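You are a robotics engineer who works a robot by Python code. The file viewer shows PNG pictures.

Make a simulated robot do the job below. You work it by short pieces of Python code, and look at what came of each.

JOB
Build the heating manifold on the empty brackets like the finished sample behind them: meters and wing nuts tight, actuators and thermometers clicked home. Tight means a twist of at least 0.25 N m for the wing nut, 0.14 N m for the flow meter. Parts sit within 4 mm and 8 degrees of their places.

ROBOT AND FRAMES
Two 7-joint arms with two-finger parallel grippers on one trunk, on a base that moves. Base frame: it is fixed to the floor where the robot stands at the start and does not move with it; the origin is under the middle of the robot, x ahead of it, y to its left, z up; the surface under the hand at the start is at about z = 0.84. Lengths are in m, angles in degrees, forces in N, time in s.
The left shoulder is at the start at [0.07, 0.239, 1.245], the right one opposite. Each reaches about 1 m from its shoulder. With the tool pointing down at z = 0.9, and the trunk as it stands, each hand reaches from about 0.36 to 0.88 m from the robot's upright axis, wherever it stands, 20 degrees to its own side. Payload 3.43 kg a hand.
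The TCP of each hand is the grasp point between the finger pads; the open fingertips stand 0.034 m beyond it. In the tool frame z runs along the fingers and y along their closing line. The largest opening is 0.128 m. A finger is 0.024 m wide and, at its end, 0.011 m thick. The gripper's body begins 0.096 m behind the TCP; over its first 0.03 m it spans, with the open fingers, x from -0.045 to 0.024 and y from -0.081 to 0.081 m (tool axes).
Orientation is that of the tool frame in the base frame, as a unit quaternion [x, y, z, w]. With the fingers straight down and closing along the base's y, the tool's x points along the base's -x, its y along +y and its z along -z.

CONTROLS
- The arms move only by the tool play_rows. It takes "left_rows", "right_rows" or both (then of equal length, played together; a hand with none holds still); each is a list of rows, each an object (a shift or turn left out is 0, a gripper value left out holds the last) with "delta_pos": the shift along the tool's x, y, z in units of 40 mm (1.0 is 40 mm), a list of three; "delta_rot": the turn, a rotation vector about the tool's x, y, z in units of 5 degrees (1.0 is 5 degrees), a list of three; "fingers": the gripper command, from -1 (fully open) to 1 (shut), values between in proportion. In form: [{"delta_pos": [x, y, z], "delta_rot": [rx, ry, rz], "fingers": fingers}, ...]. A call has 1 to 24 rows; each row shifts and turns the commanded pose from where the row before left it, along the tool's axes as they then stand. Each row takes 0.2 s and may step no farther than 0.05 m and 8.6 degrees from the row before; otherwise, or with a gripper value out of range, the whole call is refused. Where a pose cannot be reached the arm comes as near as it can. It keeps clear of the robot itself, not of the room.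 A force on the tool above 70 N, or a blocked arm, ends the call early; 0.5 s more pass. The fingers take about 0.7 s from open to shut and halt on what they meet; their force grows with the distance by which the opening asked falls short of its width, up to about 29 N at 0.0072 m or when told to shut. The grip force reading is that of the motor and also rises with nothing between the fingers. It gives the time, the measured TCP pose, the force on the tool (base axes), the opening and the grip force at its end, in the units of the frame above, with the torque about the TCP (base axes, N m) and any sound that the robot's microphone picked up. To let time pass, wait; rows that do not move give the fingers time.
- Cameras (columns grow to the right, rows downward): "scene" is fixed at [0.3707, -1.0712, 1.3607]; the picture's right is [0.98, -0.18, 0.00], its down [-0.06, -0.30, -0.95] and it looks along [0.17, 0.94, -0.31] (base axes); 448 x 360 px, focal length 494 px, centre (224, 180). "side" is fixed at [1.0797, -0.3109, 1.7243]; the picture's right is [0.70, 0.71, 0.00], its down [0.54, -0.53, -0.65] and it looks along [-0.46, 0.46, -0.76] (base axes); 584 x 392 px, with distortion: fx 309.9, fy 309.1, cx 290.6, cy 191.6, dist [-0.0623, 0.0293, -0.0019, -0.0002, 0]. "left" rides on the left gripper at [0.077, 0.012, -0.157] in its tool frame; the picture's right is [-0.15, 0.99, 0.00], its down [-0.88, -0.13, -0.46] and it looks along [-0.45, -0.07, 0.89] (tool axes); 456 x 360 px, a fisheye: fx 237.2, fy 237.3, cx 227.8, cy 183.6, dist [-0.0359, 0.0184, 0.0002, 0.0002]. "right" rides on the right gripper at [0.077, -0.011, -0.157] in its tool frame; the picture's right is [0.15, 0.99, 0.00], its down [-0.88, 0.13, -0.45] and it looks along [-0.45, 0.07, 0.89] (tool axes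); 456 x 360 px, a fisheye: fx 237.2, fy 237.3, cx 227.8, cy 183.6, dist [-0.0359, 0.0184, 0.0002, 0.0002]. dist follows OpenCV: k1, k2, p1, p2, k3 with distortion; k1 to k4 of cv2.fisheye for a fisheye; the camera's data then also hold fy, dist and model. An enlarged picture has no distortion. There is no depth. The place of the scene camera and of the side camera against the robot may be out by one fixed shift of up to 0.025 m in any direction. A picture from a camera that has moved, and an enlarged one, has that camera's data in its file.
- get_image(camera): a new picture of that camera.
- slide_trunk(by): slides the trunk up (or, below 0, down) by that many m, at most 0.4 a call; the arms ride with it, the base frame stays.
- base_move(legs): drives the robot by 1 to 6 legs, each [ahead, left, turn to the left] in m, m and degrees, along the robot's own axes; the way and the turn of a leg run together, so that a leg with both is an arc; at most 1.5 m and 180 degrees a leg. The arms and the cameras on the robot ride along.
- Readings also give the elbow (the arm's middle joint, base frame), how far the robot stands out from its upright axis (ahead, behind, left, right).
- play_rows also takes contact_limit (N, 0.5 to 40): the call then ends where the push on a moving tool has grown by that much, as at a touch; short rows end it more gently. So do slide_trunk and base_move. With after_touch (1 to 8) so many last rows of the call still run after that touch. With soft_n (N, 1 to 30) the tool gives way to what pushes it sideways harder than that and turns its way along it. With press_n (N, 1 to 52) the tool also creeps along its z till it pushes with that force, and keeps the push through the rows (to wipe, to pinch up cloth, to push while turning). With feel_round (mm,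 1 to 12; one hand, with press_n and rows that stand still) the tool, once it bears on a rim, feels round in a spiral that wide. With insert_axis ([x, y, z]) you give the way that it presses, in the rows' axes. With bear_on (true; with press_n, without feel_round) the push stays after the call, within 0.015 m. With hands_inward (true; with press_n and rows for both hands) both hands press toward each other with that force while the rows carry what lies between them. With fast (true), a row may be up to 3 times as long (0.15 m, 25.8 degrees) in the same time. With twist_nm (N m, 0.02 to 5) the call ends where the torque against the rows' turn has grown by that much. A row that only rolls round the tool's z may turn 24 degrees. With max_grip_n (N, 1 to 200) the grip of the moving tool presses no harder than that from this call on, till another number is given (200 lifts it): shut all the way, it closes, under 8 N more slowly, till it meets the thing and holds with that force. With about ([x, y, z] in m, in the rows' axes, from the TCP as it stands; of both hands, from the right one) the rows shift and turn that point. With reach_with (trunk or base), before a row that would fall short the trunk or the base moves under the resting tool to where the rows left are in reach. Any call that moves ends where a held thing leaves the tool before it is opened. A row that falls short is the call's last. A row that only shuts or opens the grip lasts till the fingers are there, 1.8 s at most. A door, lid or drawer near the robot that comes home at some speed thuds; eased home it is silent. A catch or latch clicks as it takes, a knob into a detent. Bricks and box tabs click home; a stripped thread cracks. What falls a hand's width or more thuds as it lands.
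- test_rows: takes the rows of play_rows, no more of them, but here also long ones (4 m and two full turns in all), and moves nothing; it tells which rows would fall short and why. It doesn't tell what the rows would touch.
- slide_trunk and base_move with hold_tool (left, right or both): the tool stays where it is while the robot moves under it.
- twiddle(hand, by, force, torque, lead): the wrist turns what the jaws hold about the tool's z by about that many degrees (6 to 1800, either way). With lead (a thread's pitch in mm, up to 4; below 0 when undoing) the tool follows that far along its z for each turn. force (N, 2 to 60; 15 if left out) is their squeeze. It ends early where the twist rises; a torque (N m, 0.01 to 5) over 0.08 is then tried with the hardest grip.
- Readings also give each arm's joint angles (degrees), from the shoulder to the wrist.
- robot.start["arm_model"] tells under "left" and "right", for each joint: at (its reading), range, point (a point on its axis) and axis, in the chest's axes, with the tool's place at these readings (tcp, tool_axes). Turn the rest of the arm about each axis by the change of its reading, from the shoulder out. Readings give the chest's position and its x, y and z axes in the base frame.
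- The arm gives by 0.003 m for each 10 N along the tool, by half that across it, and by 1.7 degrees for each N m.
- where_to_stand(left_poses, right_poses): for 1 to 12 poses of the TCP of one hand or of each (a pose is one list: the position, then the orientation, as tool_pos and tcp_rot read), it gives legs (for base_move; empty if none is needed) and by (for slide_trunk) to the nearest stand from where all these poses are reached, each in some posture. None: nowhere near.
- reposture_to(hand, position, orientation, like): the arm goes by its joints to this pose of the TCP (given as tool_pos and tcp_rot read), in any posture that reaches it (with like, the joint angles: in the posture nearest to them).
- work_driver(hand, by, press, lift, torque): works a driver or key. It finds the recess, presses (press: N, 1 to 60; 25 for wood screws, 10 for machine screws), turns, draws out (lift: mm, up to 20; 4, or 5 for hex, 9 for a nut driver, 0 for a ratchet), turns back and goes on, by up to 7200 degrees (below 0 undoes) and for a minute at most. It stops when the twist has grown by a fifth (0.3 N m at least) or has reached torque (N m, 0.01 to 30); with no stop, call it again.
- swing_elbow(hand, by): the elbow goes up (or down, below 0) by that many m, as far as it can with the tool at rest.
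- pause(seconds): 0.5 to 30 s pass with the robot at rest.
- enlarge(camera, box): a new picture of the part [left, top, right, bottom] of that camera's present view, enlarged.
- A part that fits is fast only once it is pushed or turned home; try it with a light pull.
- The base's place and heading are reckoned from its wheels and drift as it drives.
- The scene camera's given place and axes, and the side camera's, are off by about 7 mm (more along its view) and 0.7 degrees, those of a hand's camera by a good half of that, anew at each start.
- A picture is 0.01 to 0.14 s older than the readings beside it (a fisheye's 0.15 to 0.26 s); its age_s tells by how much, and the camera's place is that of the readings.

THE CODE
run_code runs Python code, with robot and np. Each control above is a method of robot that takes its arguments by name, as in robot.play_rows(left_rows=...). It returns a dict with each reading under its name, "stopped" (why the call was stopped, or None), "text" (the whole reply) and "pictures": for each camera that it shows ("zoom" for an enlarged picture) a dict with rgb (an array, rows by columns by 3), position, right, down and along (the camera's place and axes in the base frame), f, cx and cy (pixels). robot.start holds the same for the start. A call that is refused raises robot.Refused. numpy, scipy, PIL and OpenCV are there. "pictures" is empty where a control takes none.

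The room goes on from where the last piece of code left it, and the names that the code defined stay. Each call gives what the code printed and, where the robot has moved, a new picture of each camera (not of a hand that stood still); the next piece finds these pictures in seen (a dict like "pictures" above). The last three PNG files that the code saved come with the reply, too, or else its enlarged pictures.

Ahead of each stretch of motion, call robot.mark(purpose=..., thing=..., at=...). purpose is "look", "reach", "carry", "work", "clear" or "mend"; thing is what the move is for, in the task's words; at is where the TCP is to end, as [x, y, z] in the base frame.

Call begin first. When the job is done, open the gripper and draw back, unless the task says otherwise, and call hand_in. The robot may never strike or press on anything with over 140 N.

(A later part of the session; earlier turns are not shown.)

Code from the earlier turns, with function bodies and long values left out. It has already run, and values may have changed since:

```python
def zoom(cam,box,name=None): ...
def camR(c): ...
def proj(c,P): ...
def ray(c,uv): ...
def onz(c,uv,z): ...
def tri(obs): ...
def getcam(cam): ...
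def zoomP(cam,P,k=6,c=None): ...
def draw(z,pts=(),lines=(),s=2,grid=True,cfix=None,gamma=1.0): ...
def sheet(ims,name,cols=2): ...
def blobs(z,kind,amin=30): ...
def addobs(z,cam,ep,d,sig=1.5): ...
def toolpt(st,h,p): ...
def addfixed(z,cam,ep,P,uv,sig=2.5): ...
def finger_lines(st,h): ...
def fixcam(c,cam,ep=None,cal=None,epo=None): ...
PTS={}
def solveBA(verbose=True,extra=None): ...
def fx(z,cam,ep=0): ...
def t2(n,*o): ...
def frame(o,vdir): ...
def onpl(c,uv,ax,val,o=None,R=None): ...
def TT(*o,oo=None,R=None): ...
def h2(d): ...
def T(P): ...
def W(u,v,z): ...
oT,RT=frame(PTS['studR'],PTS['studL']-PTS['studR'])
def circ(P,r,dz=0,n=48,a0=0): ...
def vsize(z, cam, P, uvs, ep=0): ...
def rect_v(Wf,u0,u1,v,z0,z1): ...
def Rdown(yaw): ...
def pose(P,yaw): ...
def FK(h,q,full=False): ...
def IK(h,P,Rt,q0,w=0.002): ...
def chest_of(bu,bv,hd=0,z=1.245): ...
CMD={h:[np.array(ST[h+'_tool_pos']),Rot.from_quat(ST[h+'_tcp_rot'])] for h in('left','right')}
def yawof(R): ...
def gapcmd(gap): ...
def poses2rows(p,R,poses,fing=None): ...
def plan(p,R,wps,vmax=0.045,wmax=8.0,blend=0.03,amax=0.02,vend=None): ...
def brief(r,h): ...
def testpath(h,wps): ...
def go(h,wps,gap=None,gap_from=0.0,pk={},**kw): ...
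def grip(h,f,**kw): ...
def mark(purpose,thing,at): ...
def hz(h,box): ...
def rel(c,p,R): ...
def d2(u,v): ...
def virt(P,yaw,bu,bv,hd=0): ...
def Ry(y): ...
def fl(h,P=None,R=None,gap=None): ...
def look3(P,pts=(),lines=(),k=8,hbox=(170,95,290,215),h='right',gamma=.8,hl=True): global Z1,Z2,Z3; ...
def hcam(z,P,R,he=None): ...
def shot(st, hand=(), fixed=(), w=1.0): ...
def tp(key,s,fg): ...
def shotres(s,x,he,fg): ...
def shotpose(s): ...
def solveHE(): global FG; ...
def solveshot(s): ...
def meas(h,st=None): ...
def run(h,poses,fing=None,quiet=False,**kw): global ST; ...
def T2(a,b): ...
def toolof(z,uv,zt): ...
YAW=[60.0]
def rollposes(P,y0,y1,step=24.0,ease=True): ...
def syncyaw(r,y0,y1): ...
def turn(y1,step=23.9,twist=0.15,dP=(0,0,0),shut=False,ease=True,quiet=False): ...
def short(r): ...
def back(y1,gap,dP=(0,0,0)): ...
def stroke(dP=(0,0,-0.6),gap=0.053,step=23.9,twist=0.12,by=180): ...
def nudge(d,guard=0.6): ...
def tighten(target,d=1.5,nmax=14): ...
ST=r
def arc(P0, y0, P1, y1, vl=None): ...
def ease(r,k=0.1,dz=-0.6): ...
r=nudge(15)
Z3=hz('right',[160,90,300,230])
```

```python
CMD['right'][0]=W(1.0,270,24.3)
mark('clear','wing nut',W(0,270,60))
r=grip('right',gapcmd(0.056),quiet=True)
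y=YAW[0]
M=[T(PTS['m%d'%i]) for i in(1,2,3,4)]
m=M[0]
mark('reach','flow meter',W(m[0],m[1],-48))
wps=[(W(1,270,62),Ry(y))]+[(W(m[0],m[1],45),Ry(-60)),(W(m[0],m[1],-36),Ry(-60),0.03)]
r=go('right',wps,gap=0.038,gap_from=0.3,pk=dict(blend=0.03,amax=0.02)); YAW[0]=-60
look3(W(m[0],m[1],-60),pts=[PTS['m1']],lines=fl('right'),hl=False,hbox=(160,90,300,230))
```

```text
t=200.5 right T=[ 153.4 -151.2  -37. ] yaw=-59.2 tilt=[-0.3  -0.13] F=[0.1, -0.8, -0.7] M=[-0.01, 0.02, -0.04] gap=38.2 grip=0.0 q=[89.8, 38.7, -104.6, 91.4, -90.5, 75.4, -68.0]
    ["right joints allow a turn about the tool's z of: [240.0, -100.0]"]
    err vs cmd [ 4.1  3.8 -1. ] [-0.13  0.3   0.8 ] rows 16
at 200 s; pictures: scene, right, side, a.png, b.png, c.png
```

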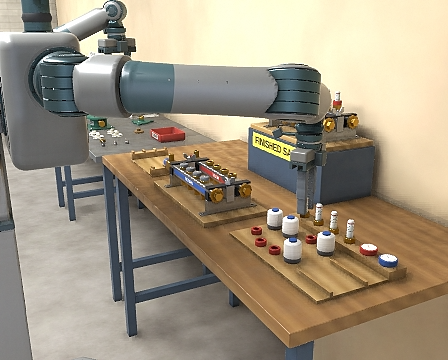

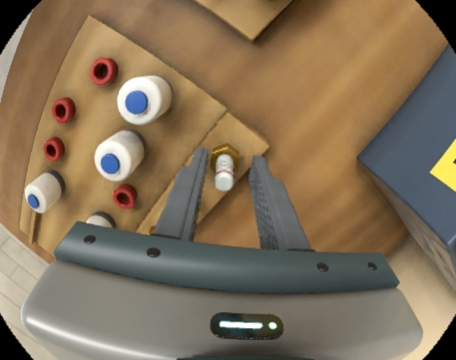

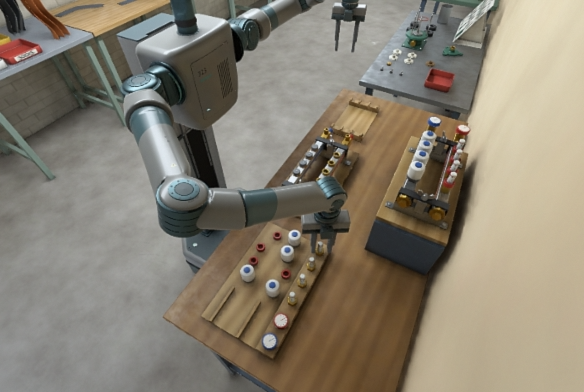

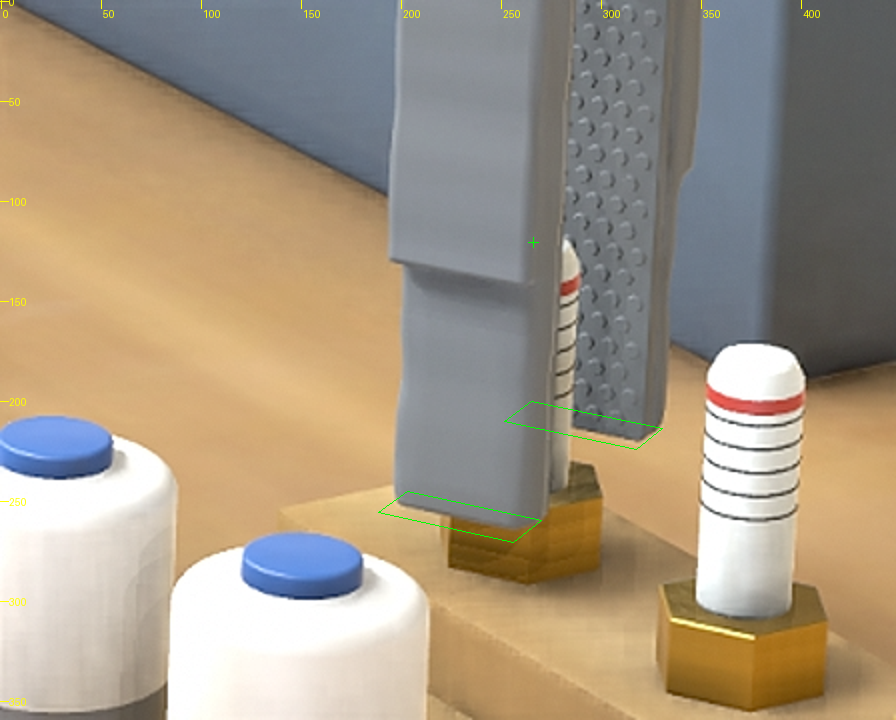

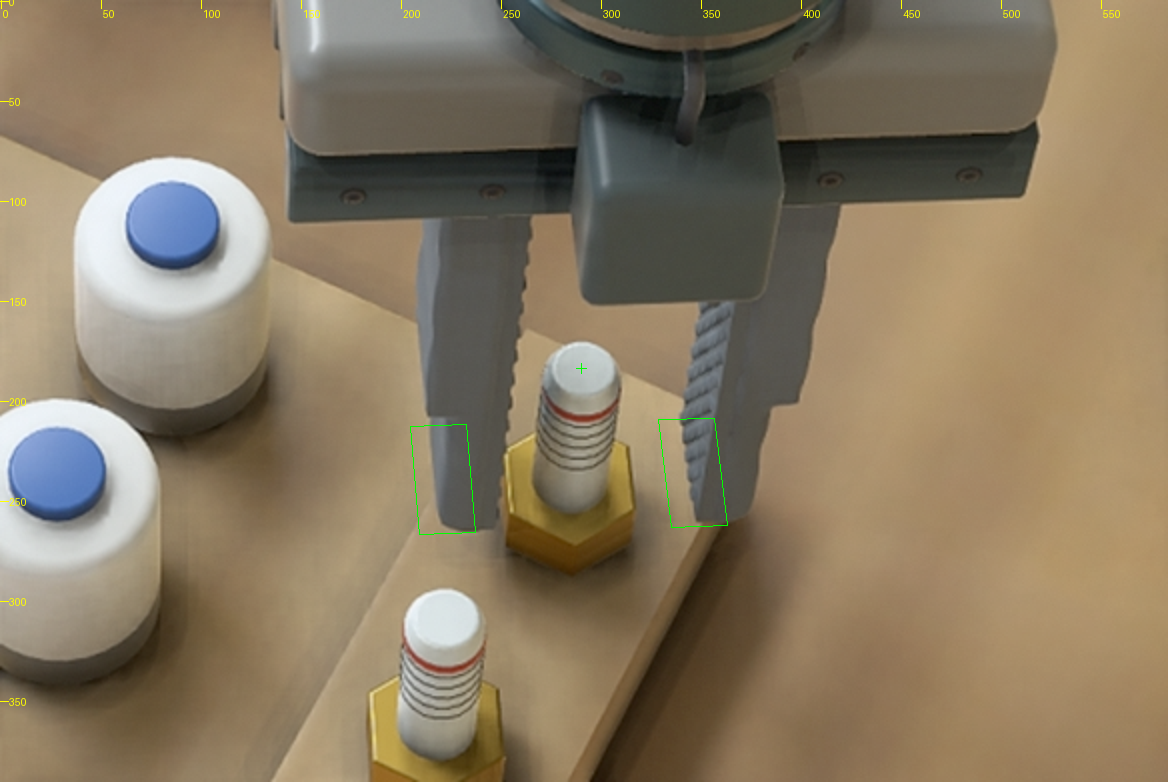

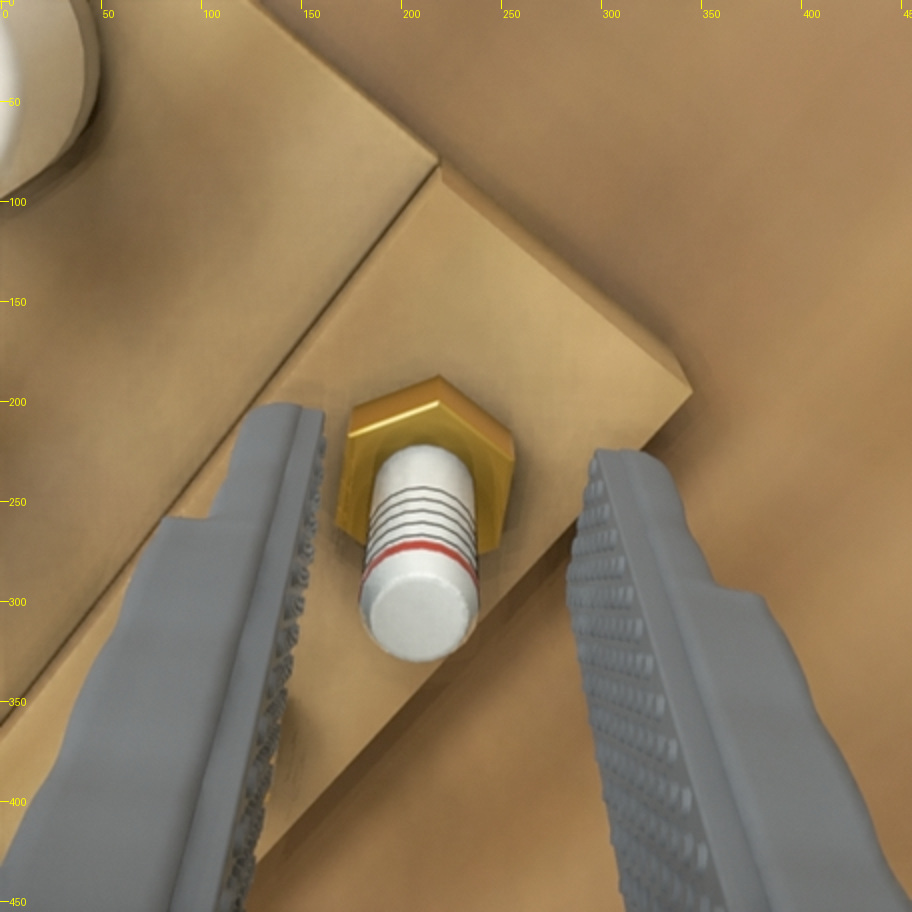

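```python
s=shot(ST,hand=[(Z3,h2({'m1':(418,616),('f',1,-1):(324,412),('f',1,1):(596,451)}))],fixed=[(Z2,'side',h2({('f',-1,-1):(497,527),('f',-1,1):(699,520)})),(Z1,'scene',h2({('f',-1,1):(641,439),('f',-1,-1):(547,512)}))]); P,R=solveshot(s)
zt=T(P)[2]
print('top',toolof(Z3,d2(418,616),zt+30))
for uv in[(438,402),(514,460),(498,549),(336,526),(349,438)]: print(toolof(Z3,d2(*uv),zt+72))
```

```text
true TCP [ 153.  -152.6  -35.6] yaw -59.18 tilt(u,v) [-0.35  0.06] true-cmd [3.7 2.4 0.4] true-read [-0.4 -1.4  1.3] max res 2.9
top [ 1.2352 -4.1546 -5.6317]
[14.6516 -3.6665 36.3683]
[ 7.4369  8.6375 36.3683]
[-7.048   8.5931 36.3683]
[ -6.7409 -16.1342  36.3683]
[  7.4058 -15.7546  36.3683]
at 200 s; pictures: none, as the robot has not moved
```

```python
CMD['right']=[P,R]
tg=T(P+R.apply([0.0004,-0.0038,0.03])); print(tg)
poses=plan(P,R,[(W(tg[0],tg[1],-38),Ry(-59.3)),(W(tg[0],tg[1],-47.5),Ry(-59.3))],amax=0.008,blend=0.002)
r=run('right',poses+[poses[-1],poses[-1]],[None]*(len(poses)+1)+[1.0])
Zg=hz('right',[160,90,300,230])
mark('carry','flow meter',W(45.3,209.5,27))
wps=[(W(tg[0],tg[1],-10),Ry(-59.3),0.02),(W(tg[0],tg[1],30),Ry(-55),0.04),(W(120,0,85),Ry(0)),(W(45.3,209.5,82),Ry(60)),(W(45.3,209.5,58),Ry(60),0.02)]
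r=go('right',wps,pk=dict(blend=0.03,amax=0.02,wmax=8.4)); YAW[0]=60
look3(W(45,210,5),pts=[PTS['F4']],lines=fl('right'),hl=False,hbox=(150,70,310,230))
```

```text
[ 149.3768 -154.1679  -65.6116]
t=201.9 right T=[ 150.8 -153.6  -48.5] yaw=-59.2 tilt=[-0.23 -0.28] F=[0.3, 0.5, 0.4] M=[0.03, 0.04, -0.02] gap=23.9 grip=28.8 q=[88.8, 38.9, -104.9, 91.5, -91.3, 74.6, -67.9]
    ["right joints allow a turn about the tool's z of: [240.0, -100.0]"]
    err vs cmd [ 1.4  0.5 -1. ] [-0.28  0.23  0.1 ] rows 5
t=206.4 right T=[ 46.6 211.2  56.7] yaw=59.7 tilt=[-0.09 -0.07] F=[0.0, 0.5, -1.4] M=[0.03, -0.01, 0.01] gap=23.9 grip=29.2 q=[94.3, 1.5, -95.7, 90.5, -85.8, 84.2, -151.2]
    ["right joints allow a turn about the tool's z of: [350.0, -20.0]"]
    err vs cmd [ 1.3  1.7 -1.3] [-0.07  0.09 -0.29] rows 20
at 206 s; pictures: scene, right, side, a.png, b.png, c.png
```

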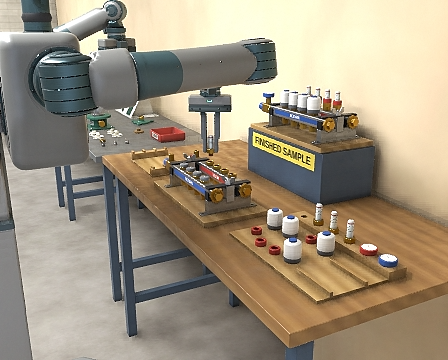

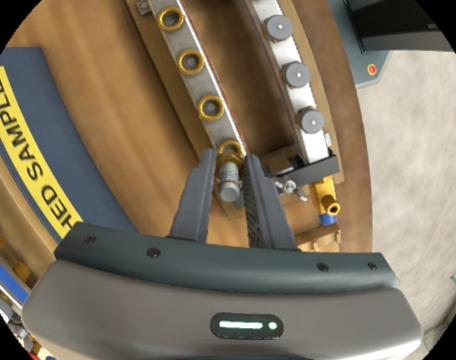

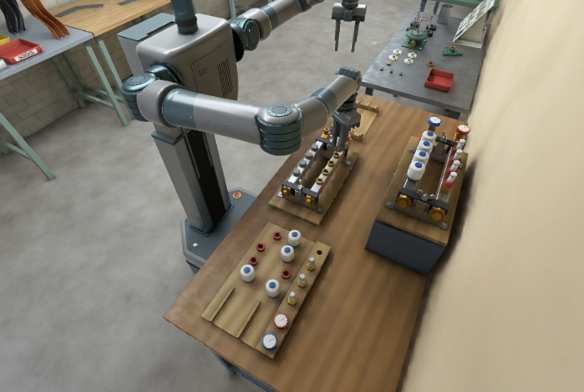

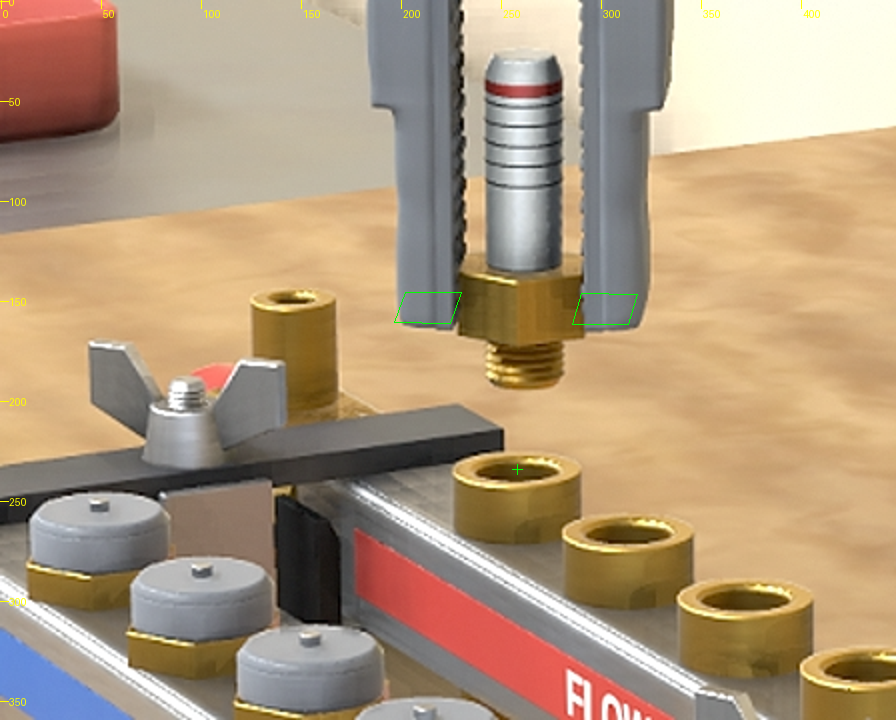

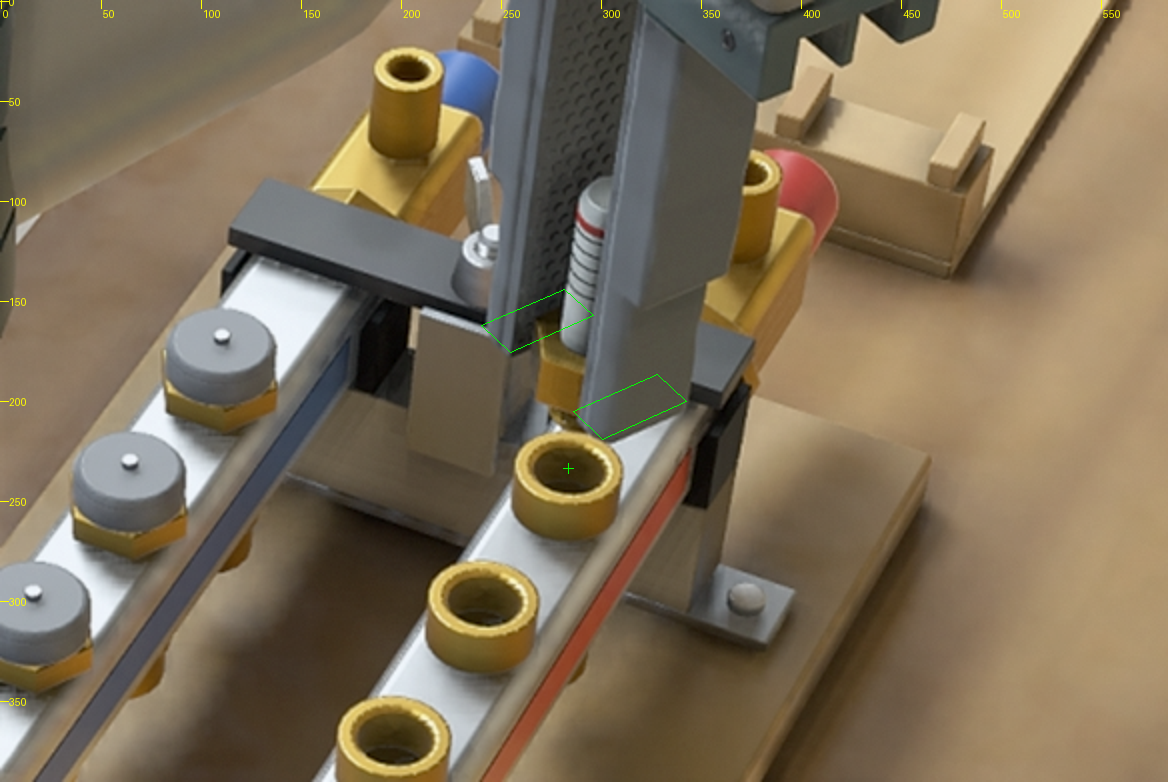

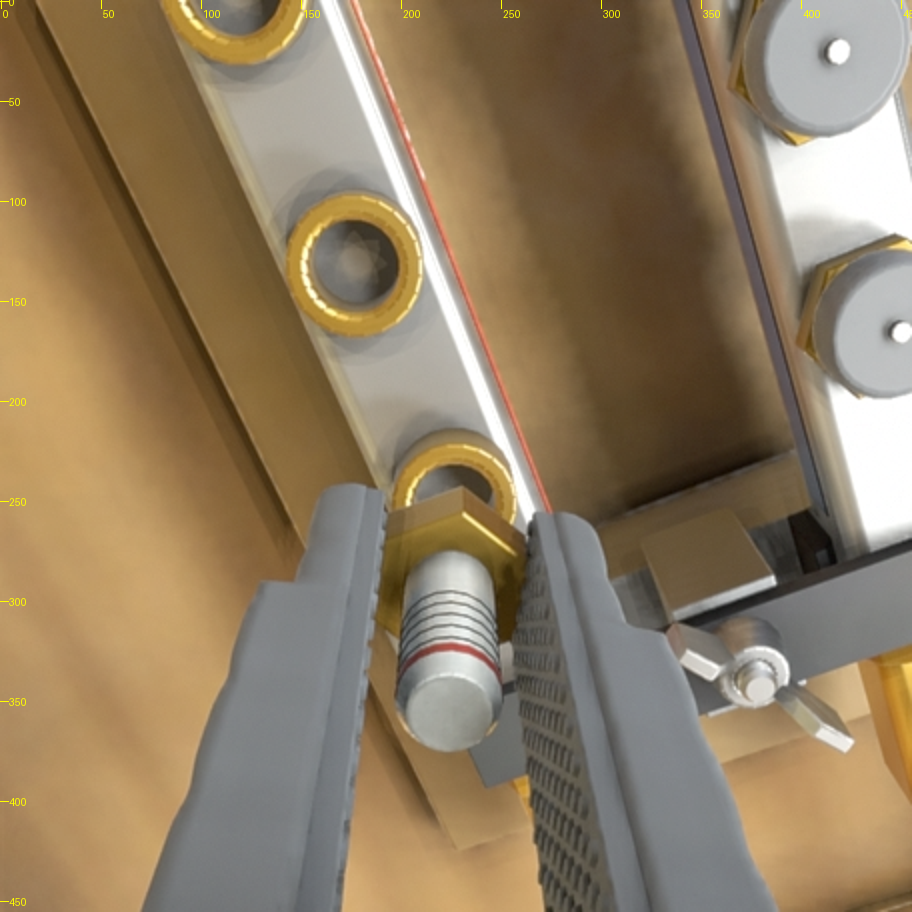

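```python
PTS['studL']=W(-0.25,269.5,0.1)
def lateral(uv,Pref,z=None,cam='scene'):
    # sideways offset (mm, as a u,v vector) and height of a pixel on the upright plane through Pref
    c=fx(z or Z1,cam); n=np.array(Pref)-c['position']; n[2]=0; n/=np.linalg.norm(n); d=ray(c,d2(*uv)); X=c['position']+d*((Pref-c['position'])@n)/(d@n); return (RT@(X-Pref)*1000).round(1)
print('sock',T2((517,468),(568,468)),'F3',T2((628,531),(482,599)),'V4',T2((98,503),(222,335)),'V3',T2((202,568),(130,460)))
s=shot(ST,hand=[(Z3,h2({'F3':(354,265),'V3':(838,51),'V4':(900,332),'studL':(758,690),('f',1,-1):(387,491),('f',1,1):(535,514)}))],fixed=[(Z2,'side',h2({('f',1,1):(516,347)}))]); P,R=solveshot(s)
print('meter top in tool',toolof(Z3,d2(448,711),-17.5),'hex corner',toolof(Z3,d2(463,513),24.5))
print('stem',lateral((525,378),PTS['F4']),'top',lateral((523,54),PTS['F4']),'sock',lateral((517,468),PTS['F4']))
```

```text
sock (array([ 45.1, 209.7,  -8.6]), [0.1, 0.1]) F3 (array([ 45. , 159.7,  -8.7]), [0.0, 0.0]) V4 (array([-44.5, 208.7,  -3.5]), [0.0, 0.0]) V3 (array([-44.3, 158.5,  -3.4]), [0.1, 0.1])
true TCP [ 46.2 209.5  59. ] yaw 59.71 tilt(u,v) [-0.17 -0.09] true-cmd [0.9 0.  1. ] true-read [-0.4 -1.7  2.3] max res 1.5
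meter top in tool [ -0.4252  -0.3484 -17.5   ] hex corner [13.1629  0.3457 24.5   ]
stem [ 1.6 -0.7 18.7] top [ 2.  -0.9 83.8] sock [-0.1  0.   0.4]
at 206 s; pictures: none, as the robot has not moved
```

```python
CMD['right'][0]=W(47.1,209.5,58.3)
r=go('right',[(W(45.2,209.8,53),Ry(60)),(W(45.2,209.8,42),Ry(60)),(W(45.2,209.8,25),Ry(60),0.002)],pk=dict(vmax=0.005,blend=0.001,amax=0.01),contact_limit=4)
look3(W(45,210,5),pts=[PTS['F4']],lines=fl('right'),hl=False,hbox=(150,70,310,230))
```

```text
t=208.5 right T=[ 46.2 211.9  33.5] yaw=59.7 tilt=[0.09 0.07] F=[0.9, 1.1, 0.1] M=[0.03, 0.03, 0.01] gap=23.9 grip=28.9 q=[92.7, 1.4, -96.9, 90.9, -87.7, 82.9, -150.5] STOP: stopped in row 8 (right hand): the force on the tool changed by as much as was asked; the commanded pose now lies on the row's line, as far along as the tool got
    ["right joints allow a turn about the tool's z of: [350.0, -20.0]", "stopped in row 8 (right hand): the force on the tool changed by as much as was asked; the commanded pose now lies on the row's line, as far along as the tool got"]
    err vs cmd [1.  2.1 0. ] [ 0.07 -0.09 -0.29] rows 12
at 209 s; pictures: scene, right, side, a.png, b.png, c.png
```

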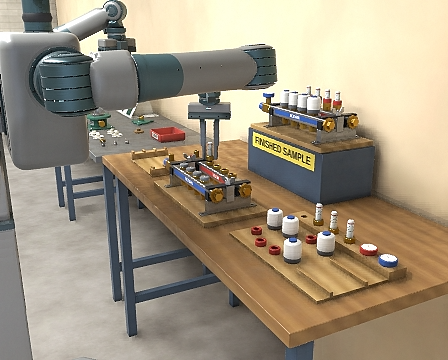

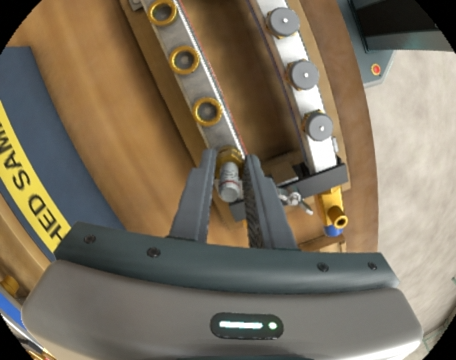

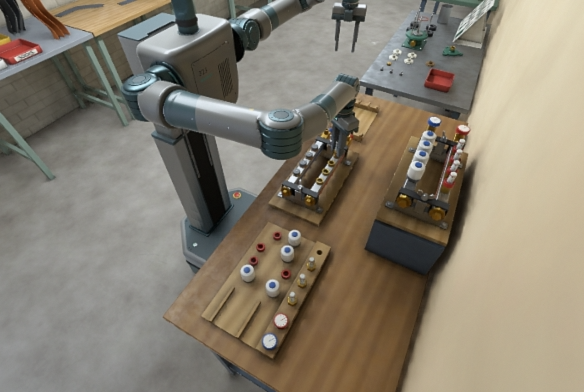

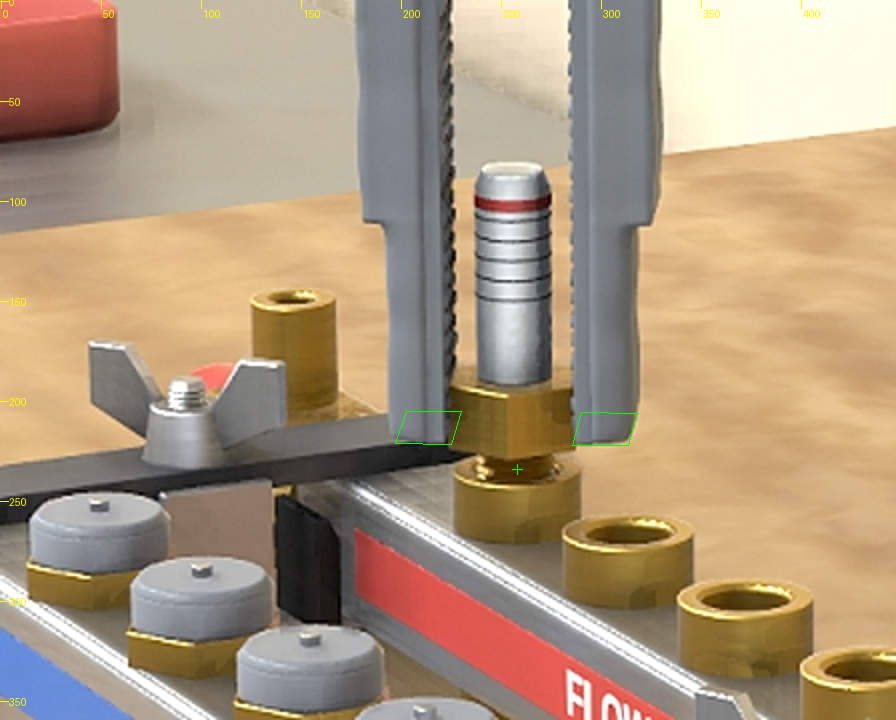

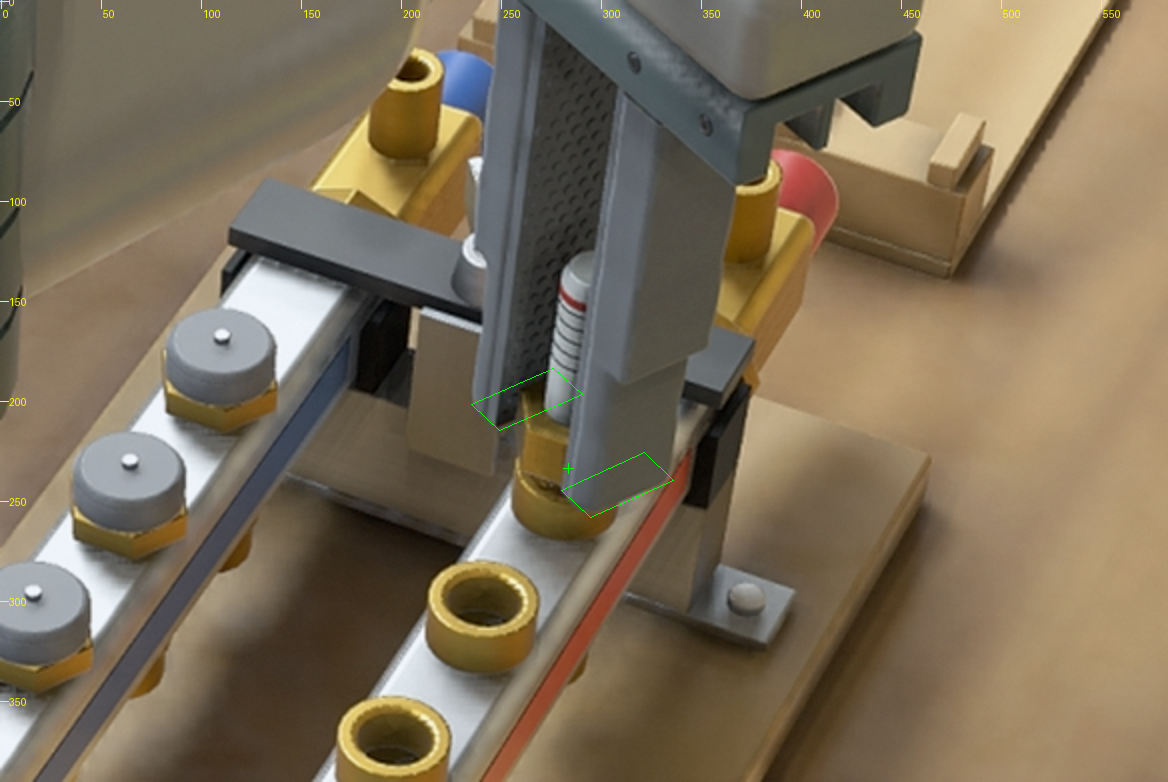

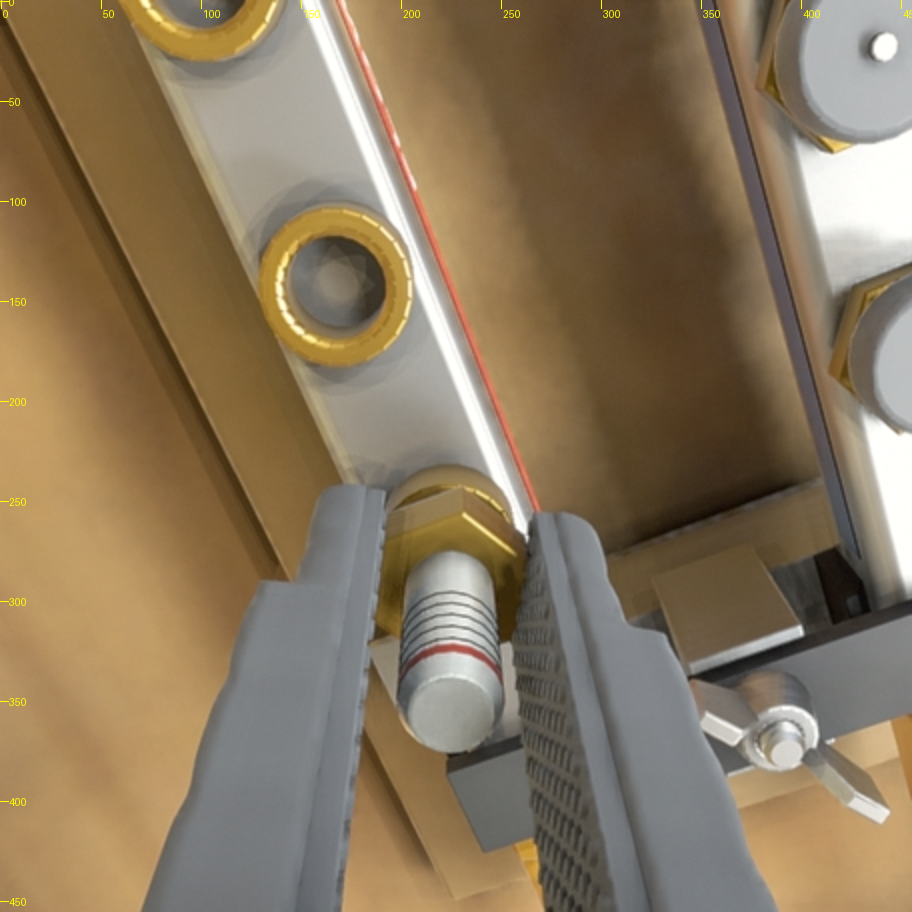

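```python
def redband(z,Pref):
    # height of the meter's red band from the scene picture
    c=fx(z,'scene'); out=[]
    for ce,a,bb in blobs(z,'red',15):
        if bb[3]<14 and 10<bb[2]<50: out.append((lateral(((ce[0]+.5)*2,(ce[1]+.5)*2),Pref,z=z).tolist(),bb))
    return out
print(redband(Z1,PTS['F4']))
mark('work','flow meter',W(45.2,209.8,27))
r=turn(-240,dP=(0.2,0,-1.3),twist=0.1)
look3(W(45,210,5),pts=[PTS['F4']],hl=False,hbox=(150,70,310,230)); print(redband(Z1,PTS['F4']))
```

```text
[([-0.1, 0.1, 53.8], [238, 97, 37, 9]), ([-53.7, 25.2, 19.9], [98, 183, 17, 11])]
t=212.1 T=[ 45.5 212.2  34. ] cmd=[ 45.4 209.8  32.2] yaw=-240.0 Fuvz=[ 2.5  1.1 -0.7] M=[0.05, -0.08, 0.01] gap=23.8 grip=28.6 j7=148.9 
[([-53.7, 25.2, 19.8], [98, 183, 17, 11])]
at 212 s; pictures: scene, right, side, a.png, b.png, c.png
```

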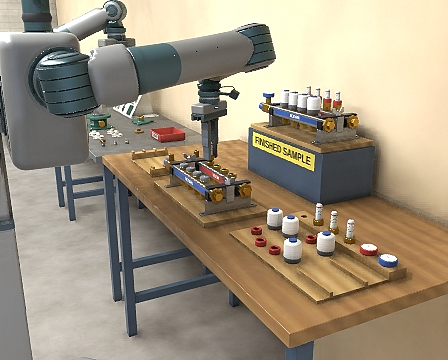

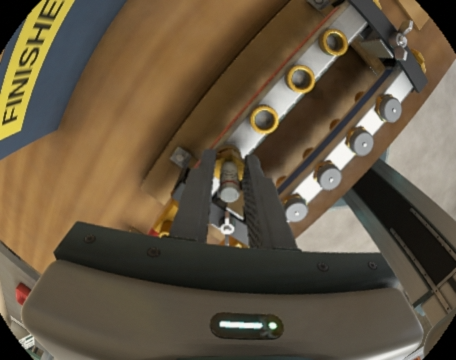

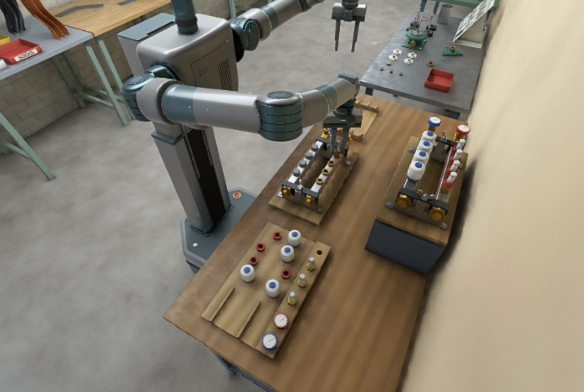

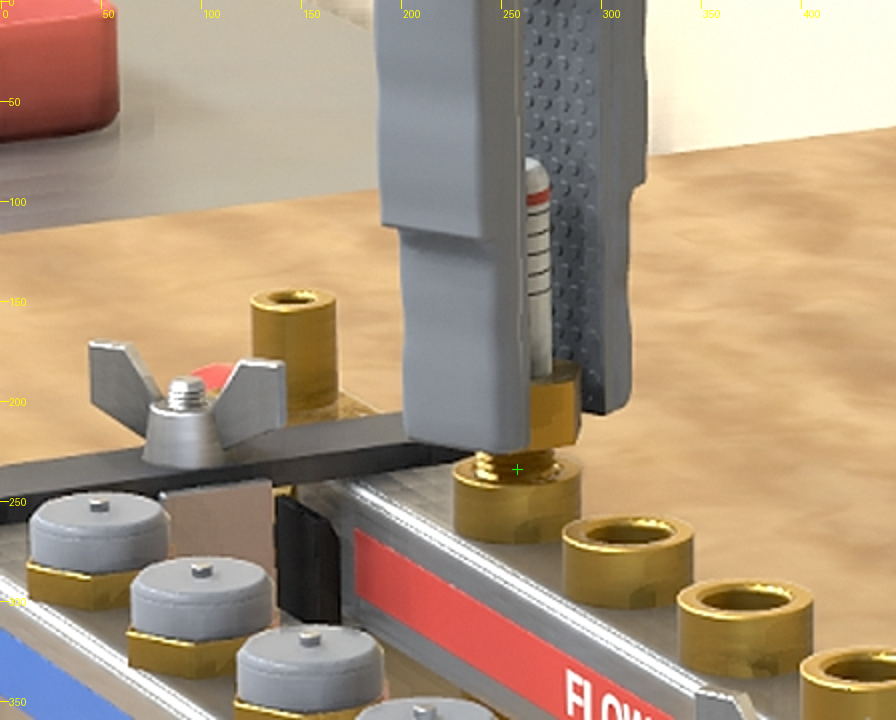

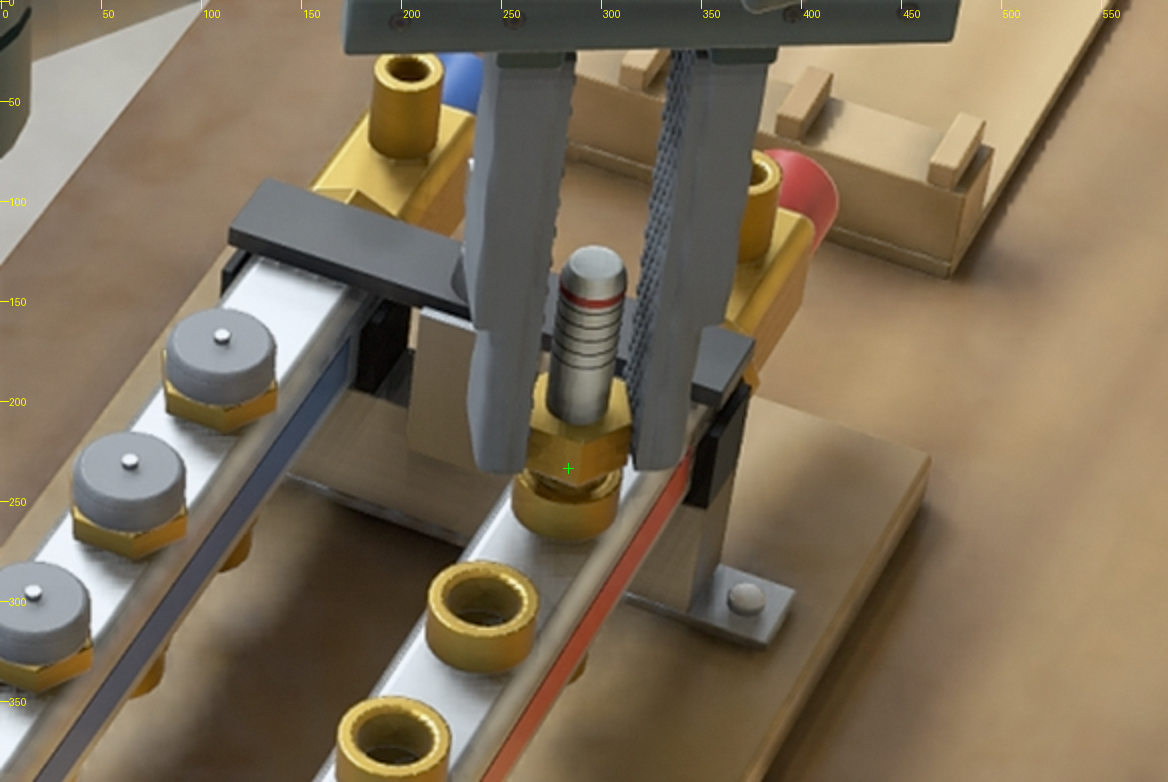

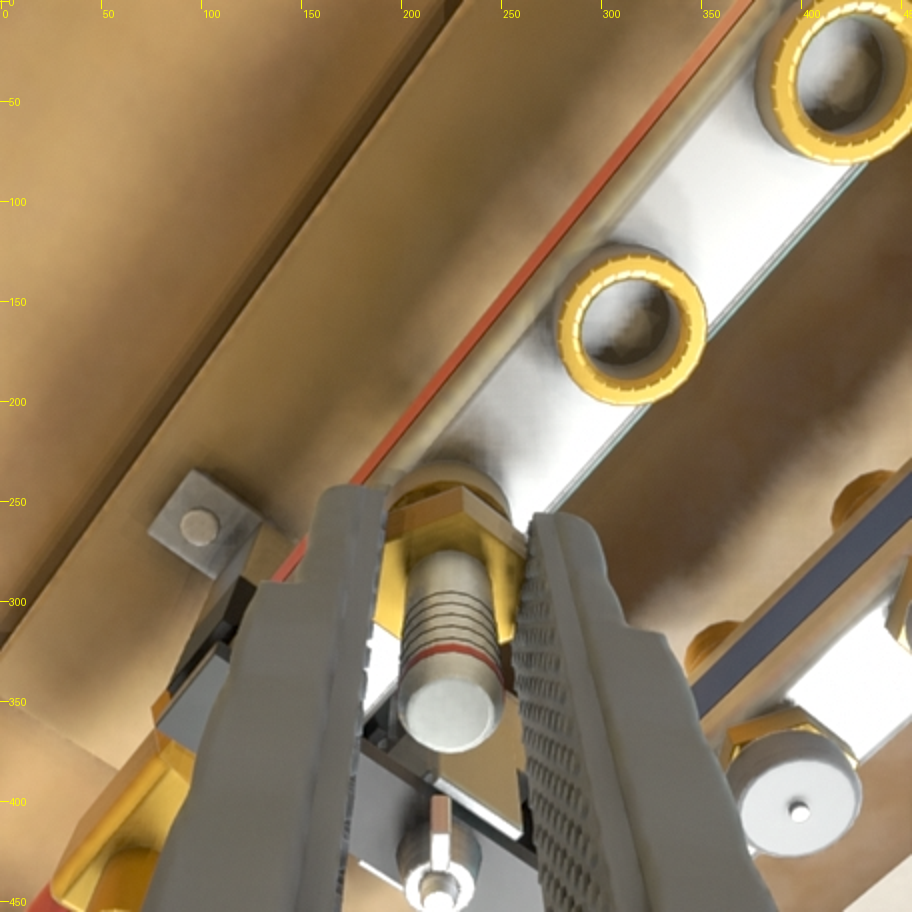

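```python
P,R=CMD['right']
r=run('right',[(P,R)]*6,None,quiet=True,press_n=6); short(r)
look3(W(45,210,5),pts=[PTS['F4']],hl=False,hbox=(150,70,310,230))
```

```text
t=213.7 T=[ 45.2 211.2  31.8] cmd=[ 45.4 209.8  31.8] yaw=-240.0 Fuvz=[4.3 1.3 5.1] M=[0.07, -0.06, 0.04] gap=23.8 grip=29.1 j7=148.8
at 214 s; pictures: scene, side, a.png, b.png, c.png
```

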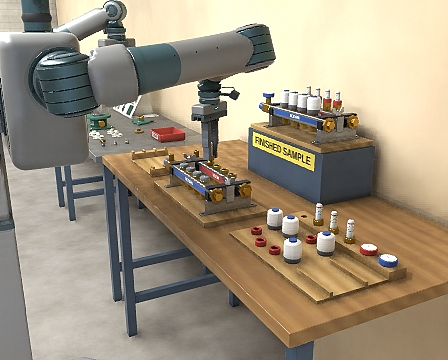

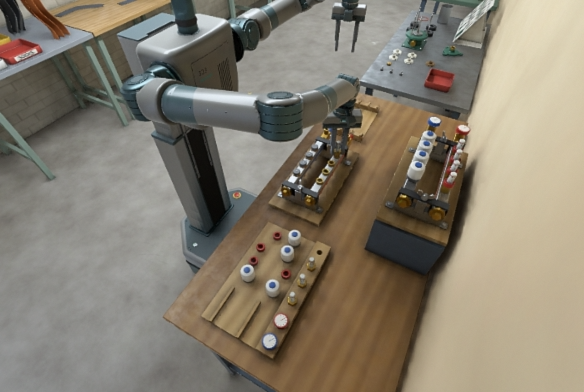

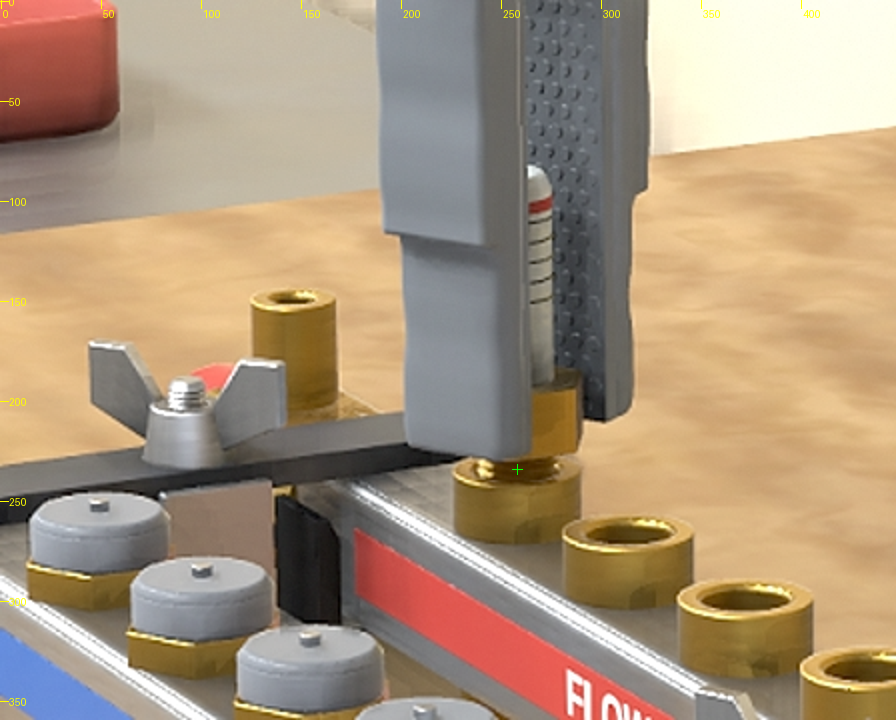

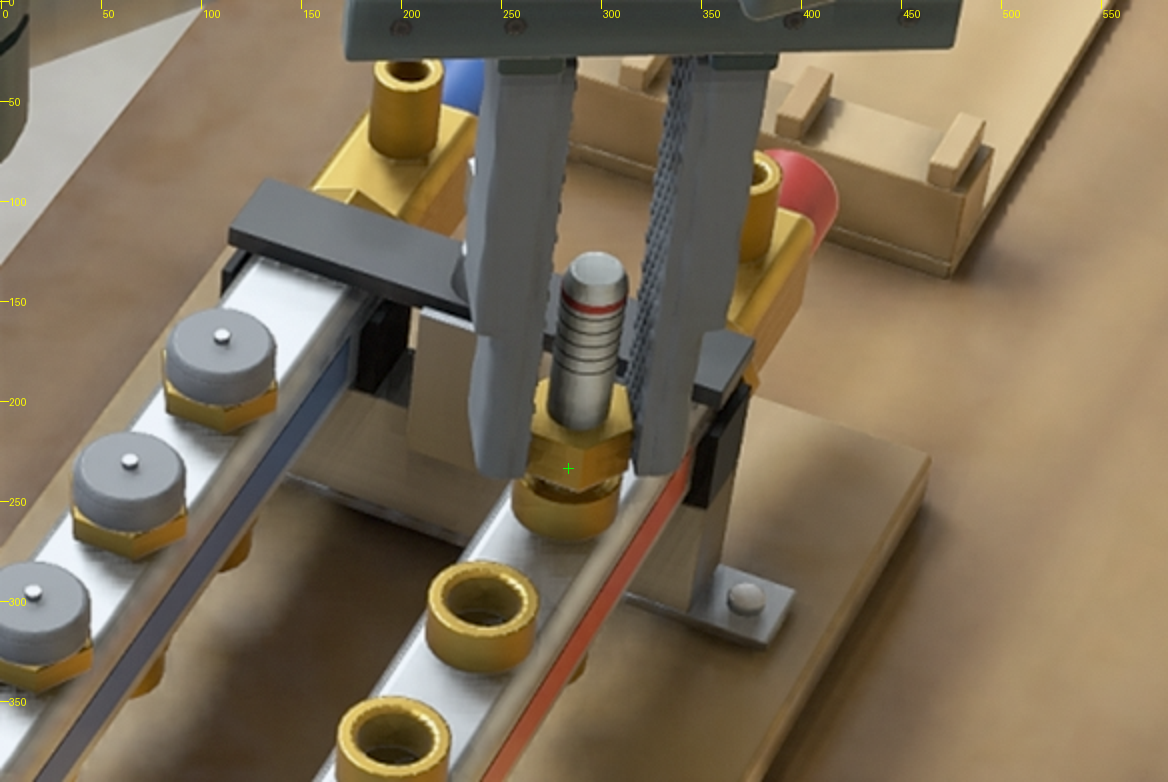

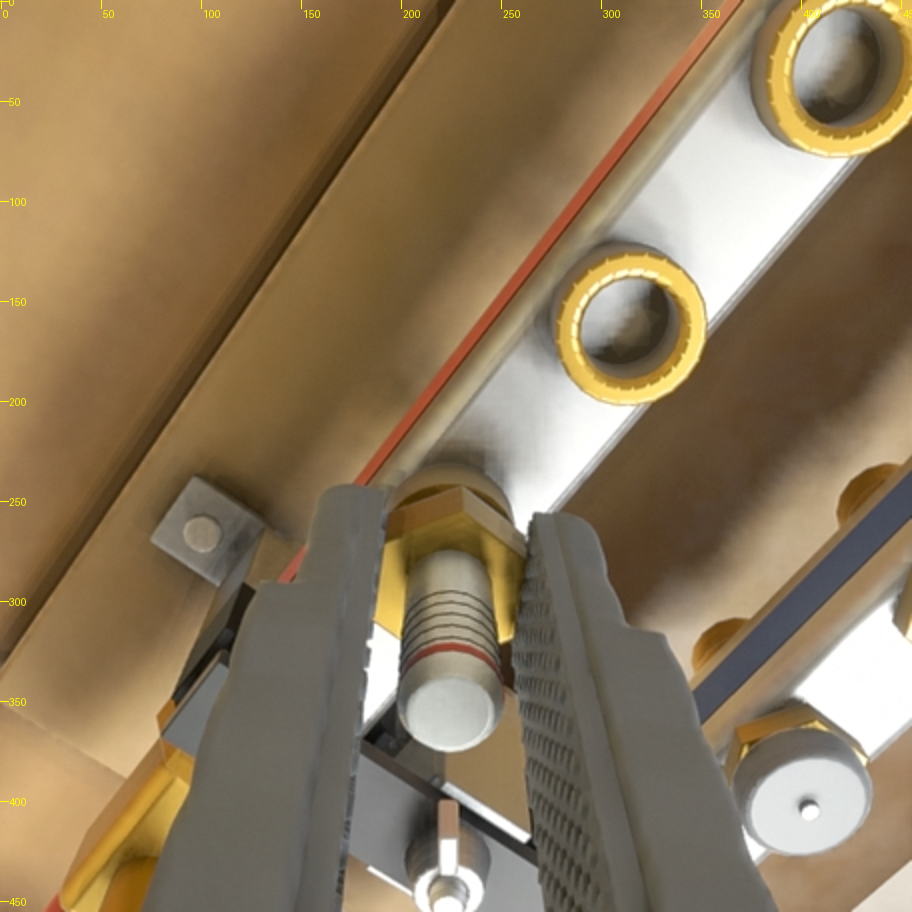

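```python
def turnp(y1,step=23.9,twist=0.1,press=3,shut=True,ease=True):
    P=CMD['right'][0].copy(); y0=YAW[0]
    if shut: run('right',[tuple(CMD['right'])],[1.0],quiet=True)
    r=run('right',rollposes(P,y0,y1,step,ease),None,quiet=True,twist_nm=twist,press_n=press); syncyaw(r,y0,y1); short(r); return r
r=back(60,0.034,dP=(0.5,0.1,0.5)); short(r)
Zb=zoomP('scene',W(45,210,5),k=8); print(redband(Zb,PTS['F4']))
r=turnp(-240)
look3(W(45,210,5),pts=[PTS['F4']],hl=False,hbox=(150,70,310,230)); draw(Zb,gamma=.8).save('b.png')
```

```text
t=218.6 T=[ 46.5 211.8  31.3] cmd=[ 45.9 209.9  32.3] yaw=60.0 Fuvz=[ 0.2 -0.1 -0.3] M=[0.04, 0.02, 0.03] gap=34.4 grip=0.0 j7=-151.1 
[([-0.5, 0.2, 53.2], [238, 99, 37, 9]), ([-53.7, 25.2, 19.9], [98, 183, 17, 11])]
t=223.7 T=[ 46.4 212.3  30.1] cmd=[ 45.9 209.9  30.1] yaw=-240.0 Fuvz=[2.1 1.1 3.1] M=[-0.01, -0.02, 0.02] gap=24.2 grip=28.2 j7=149.0
at 224 s; pictures: scene, right, side, a.png, c.png, b.png
```

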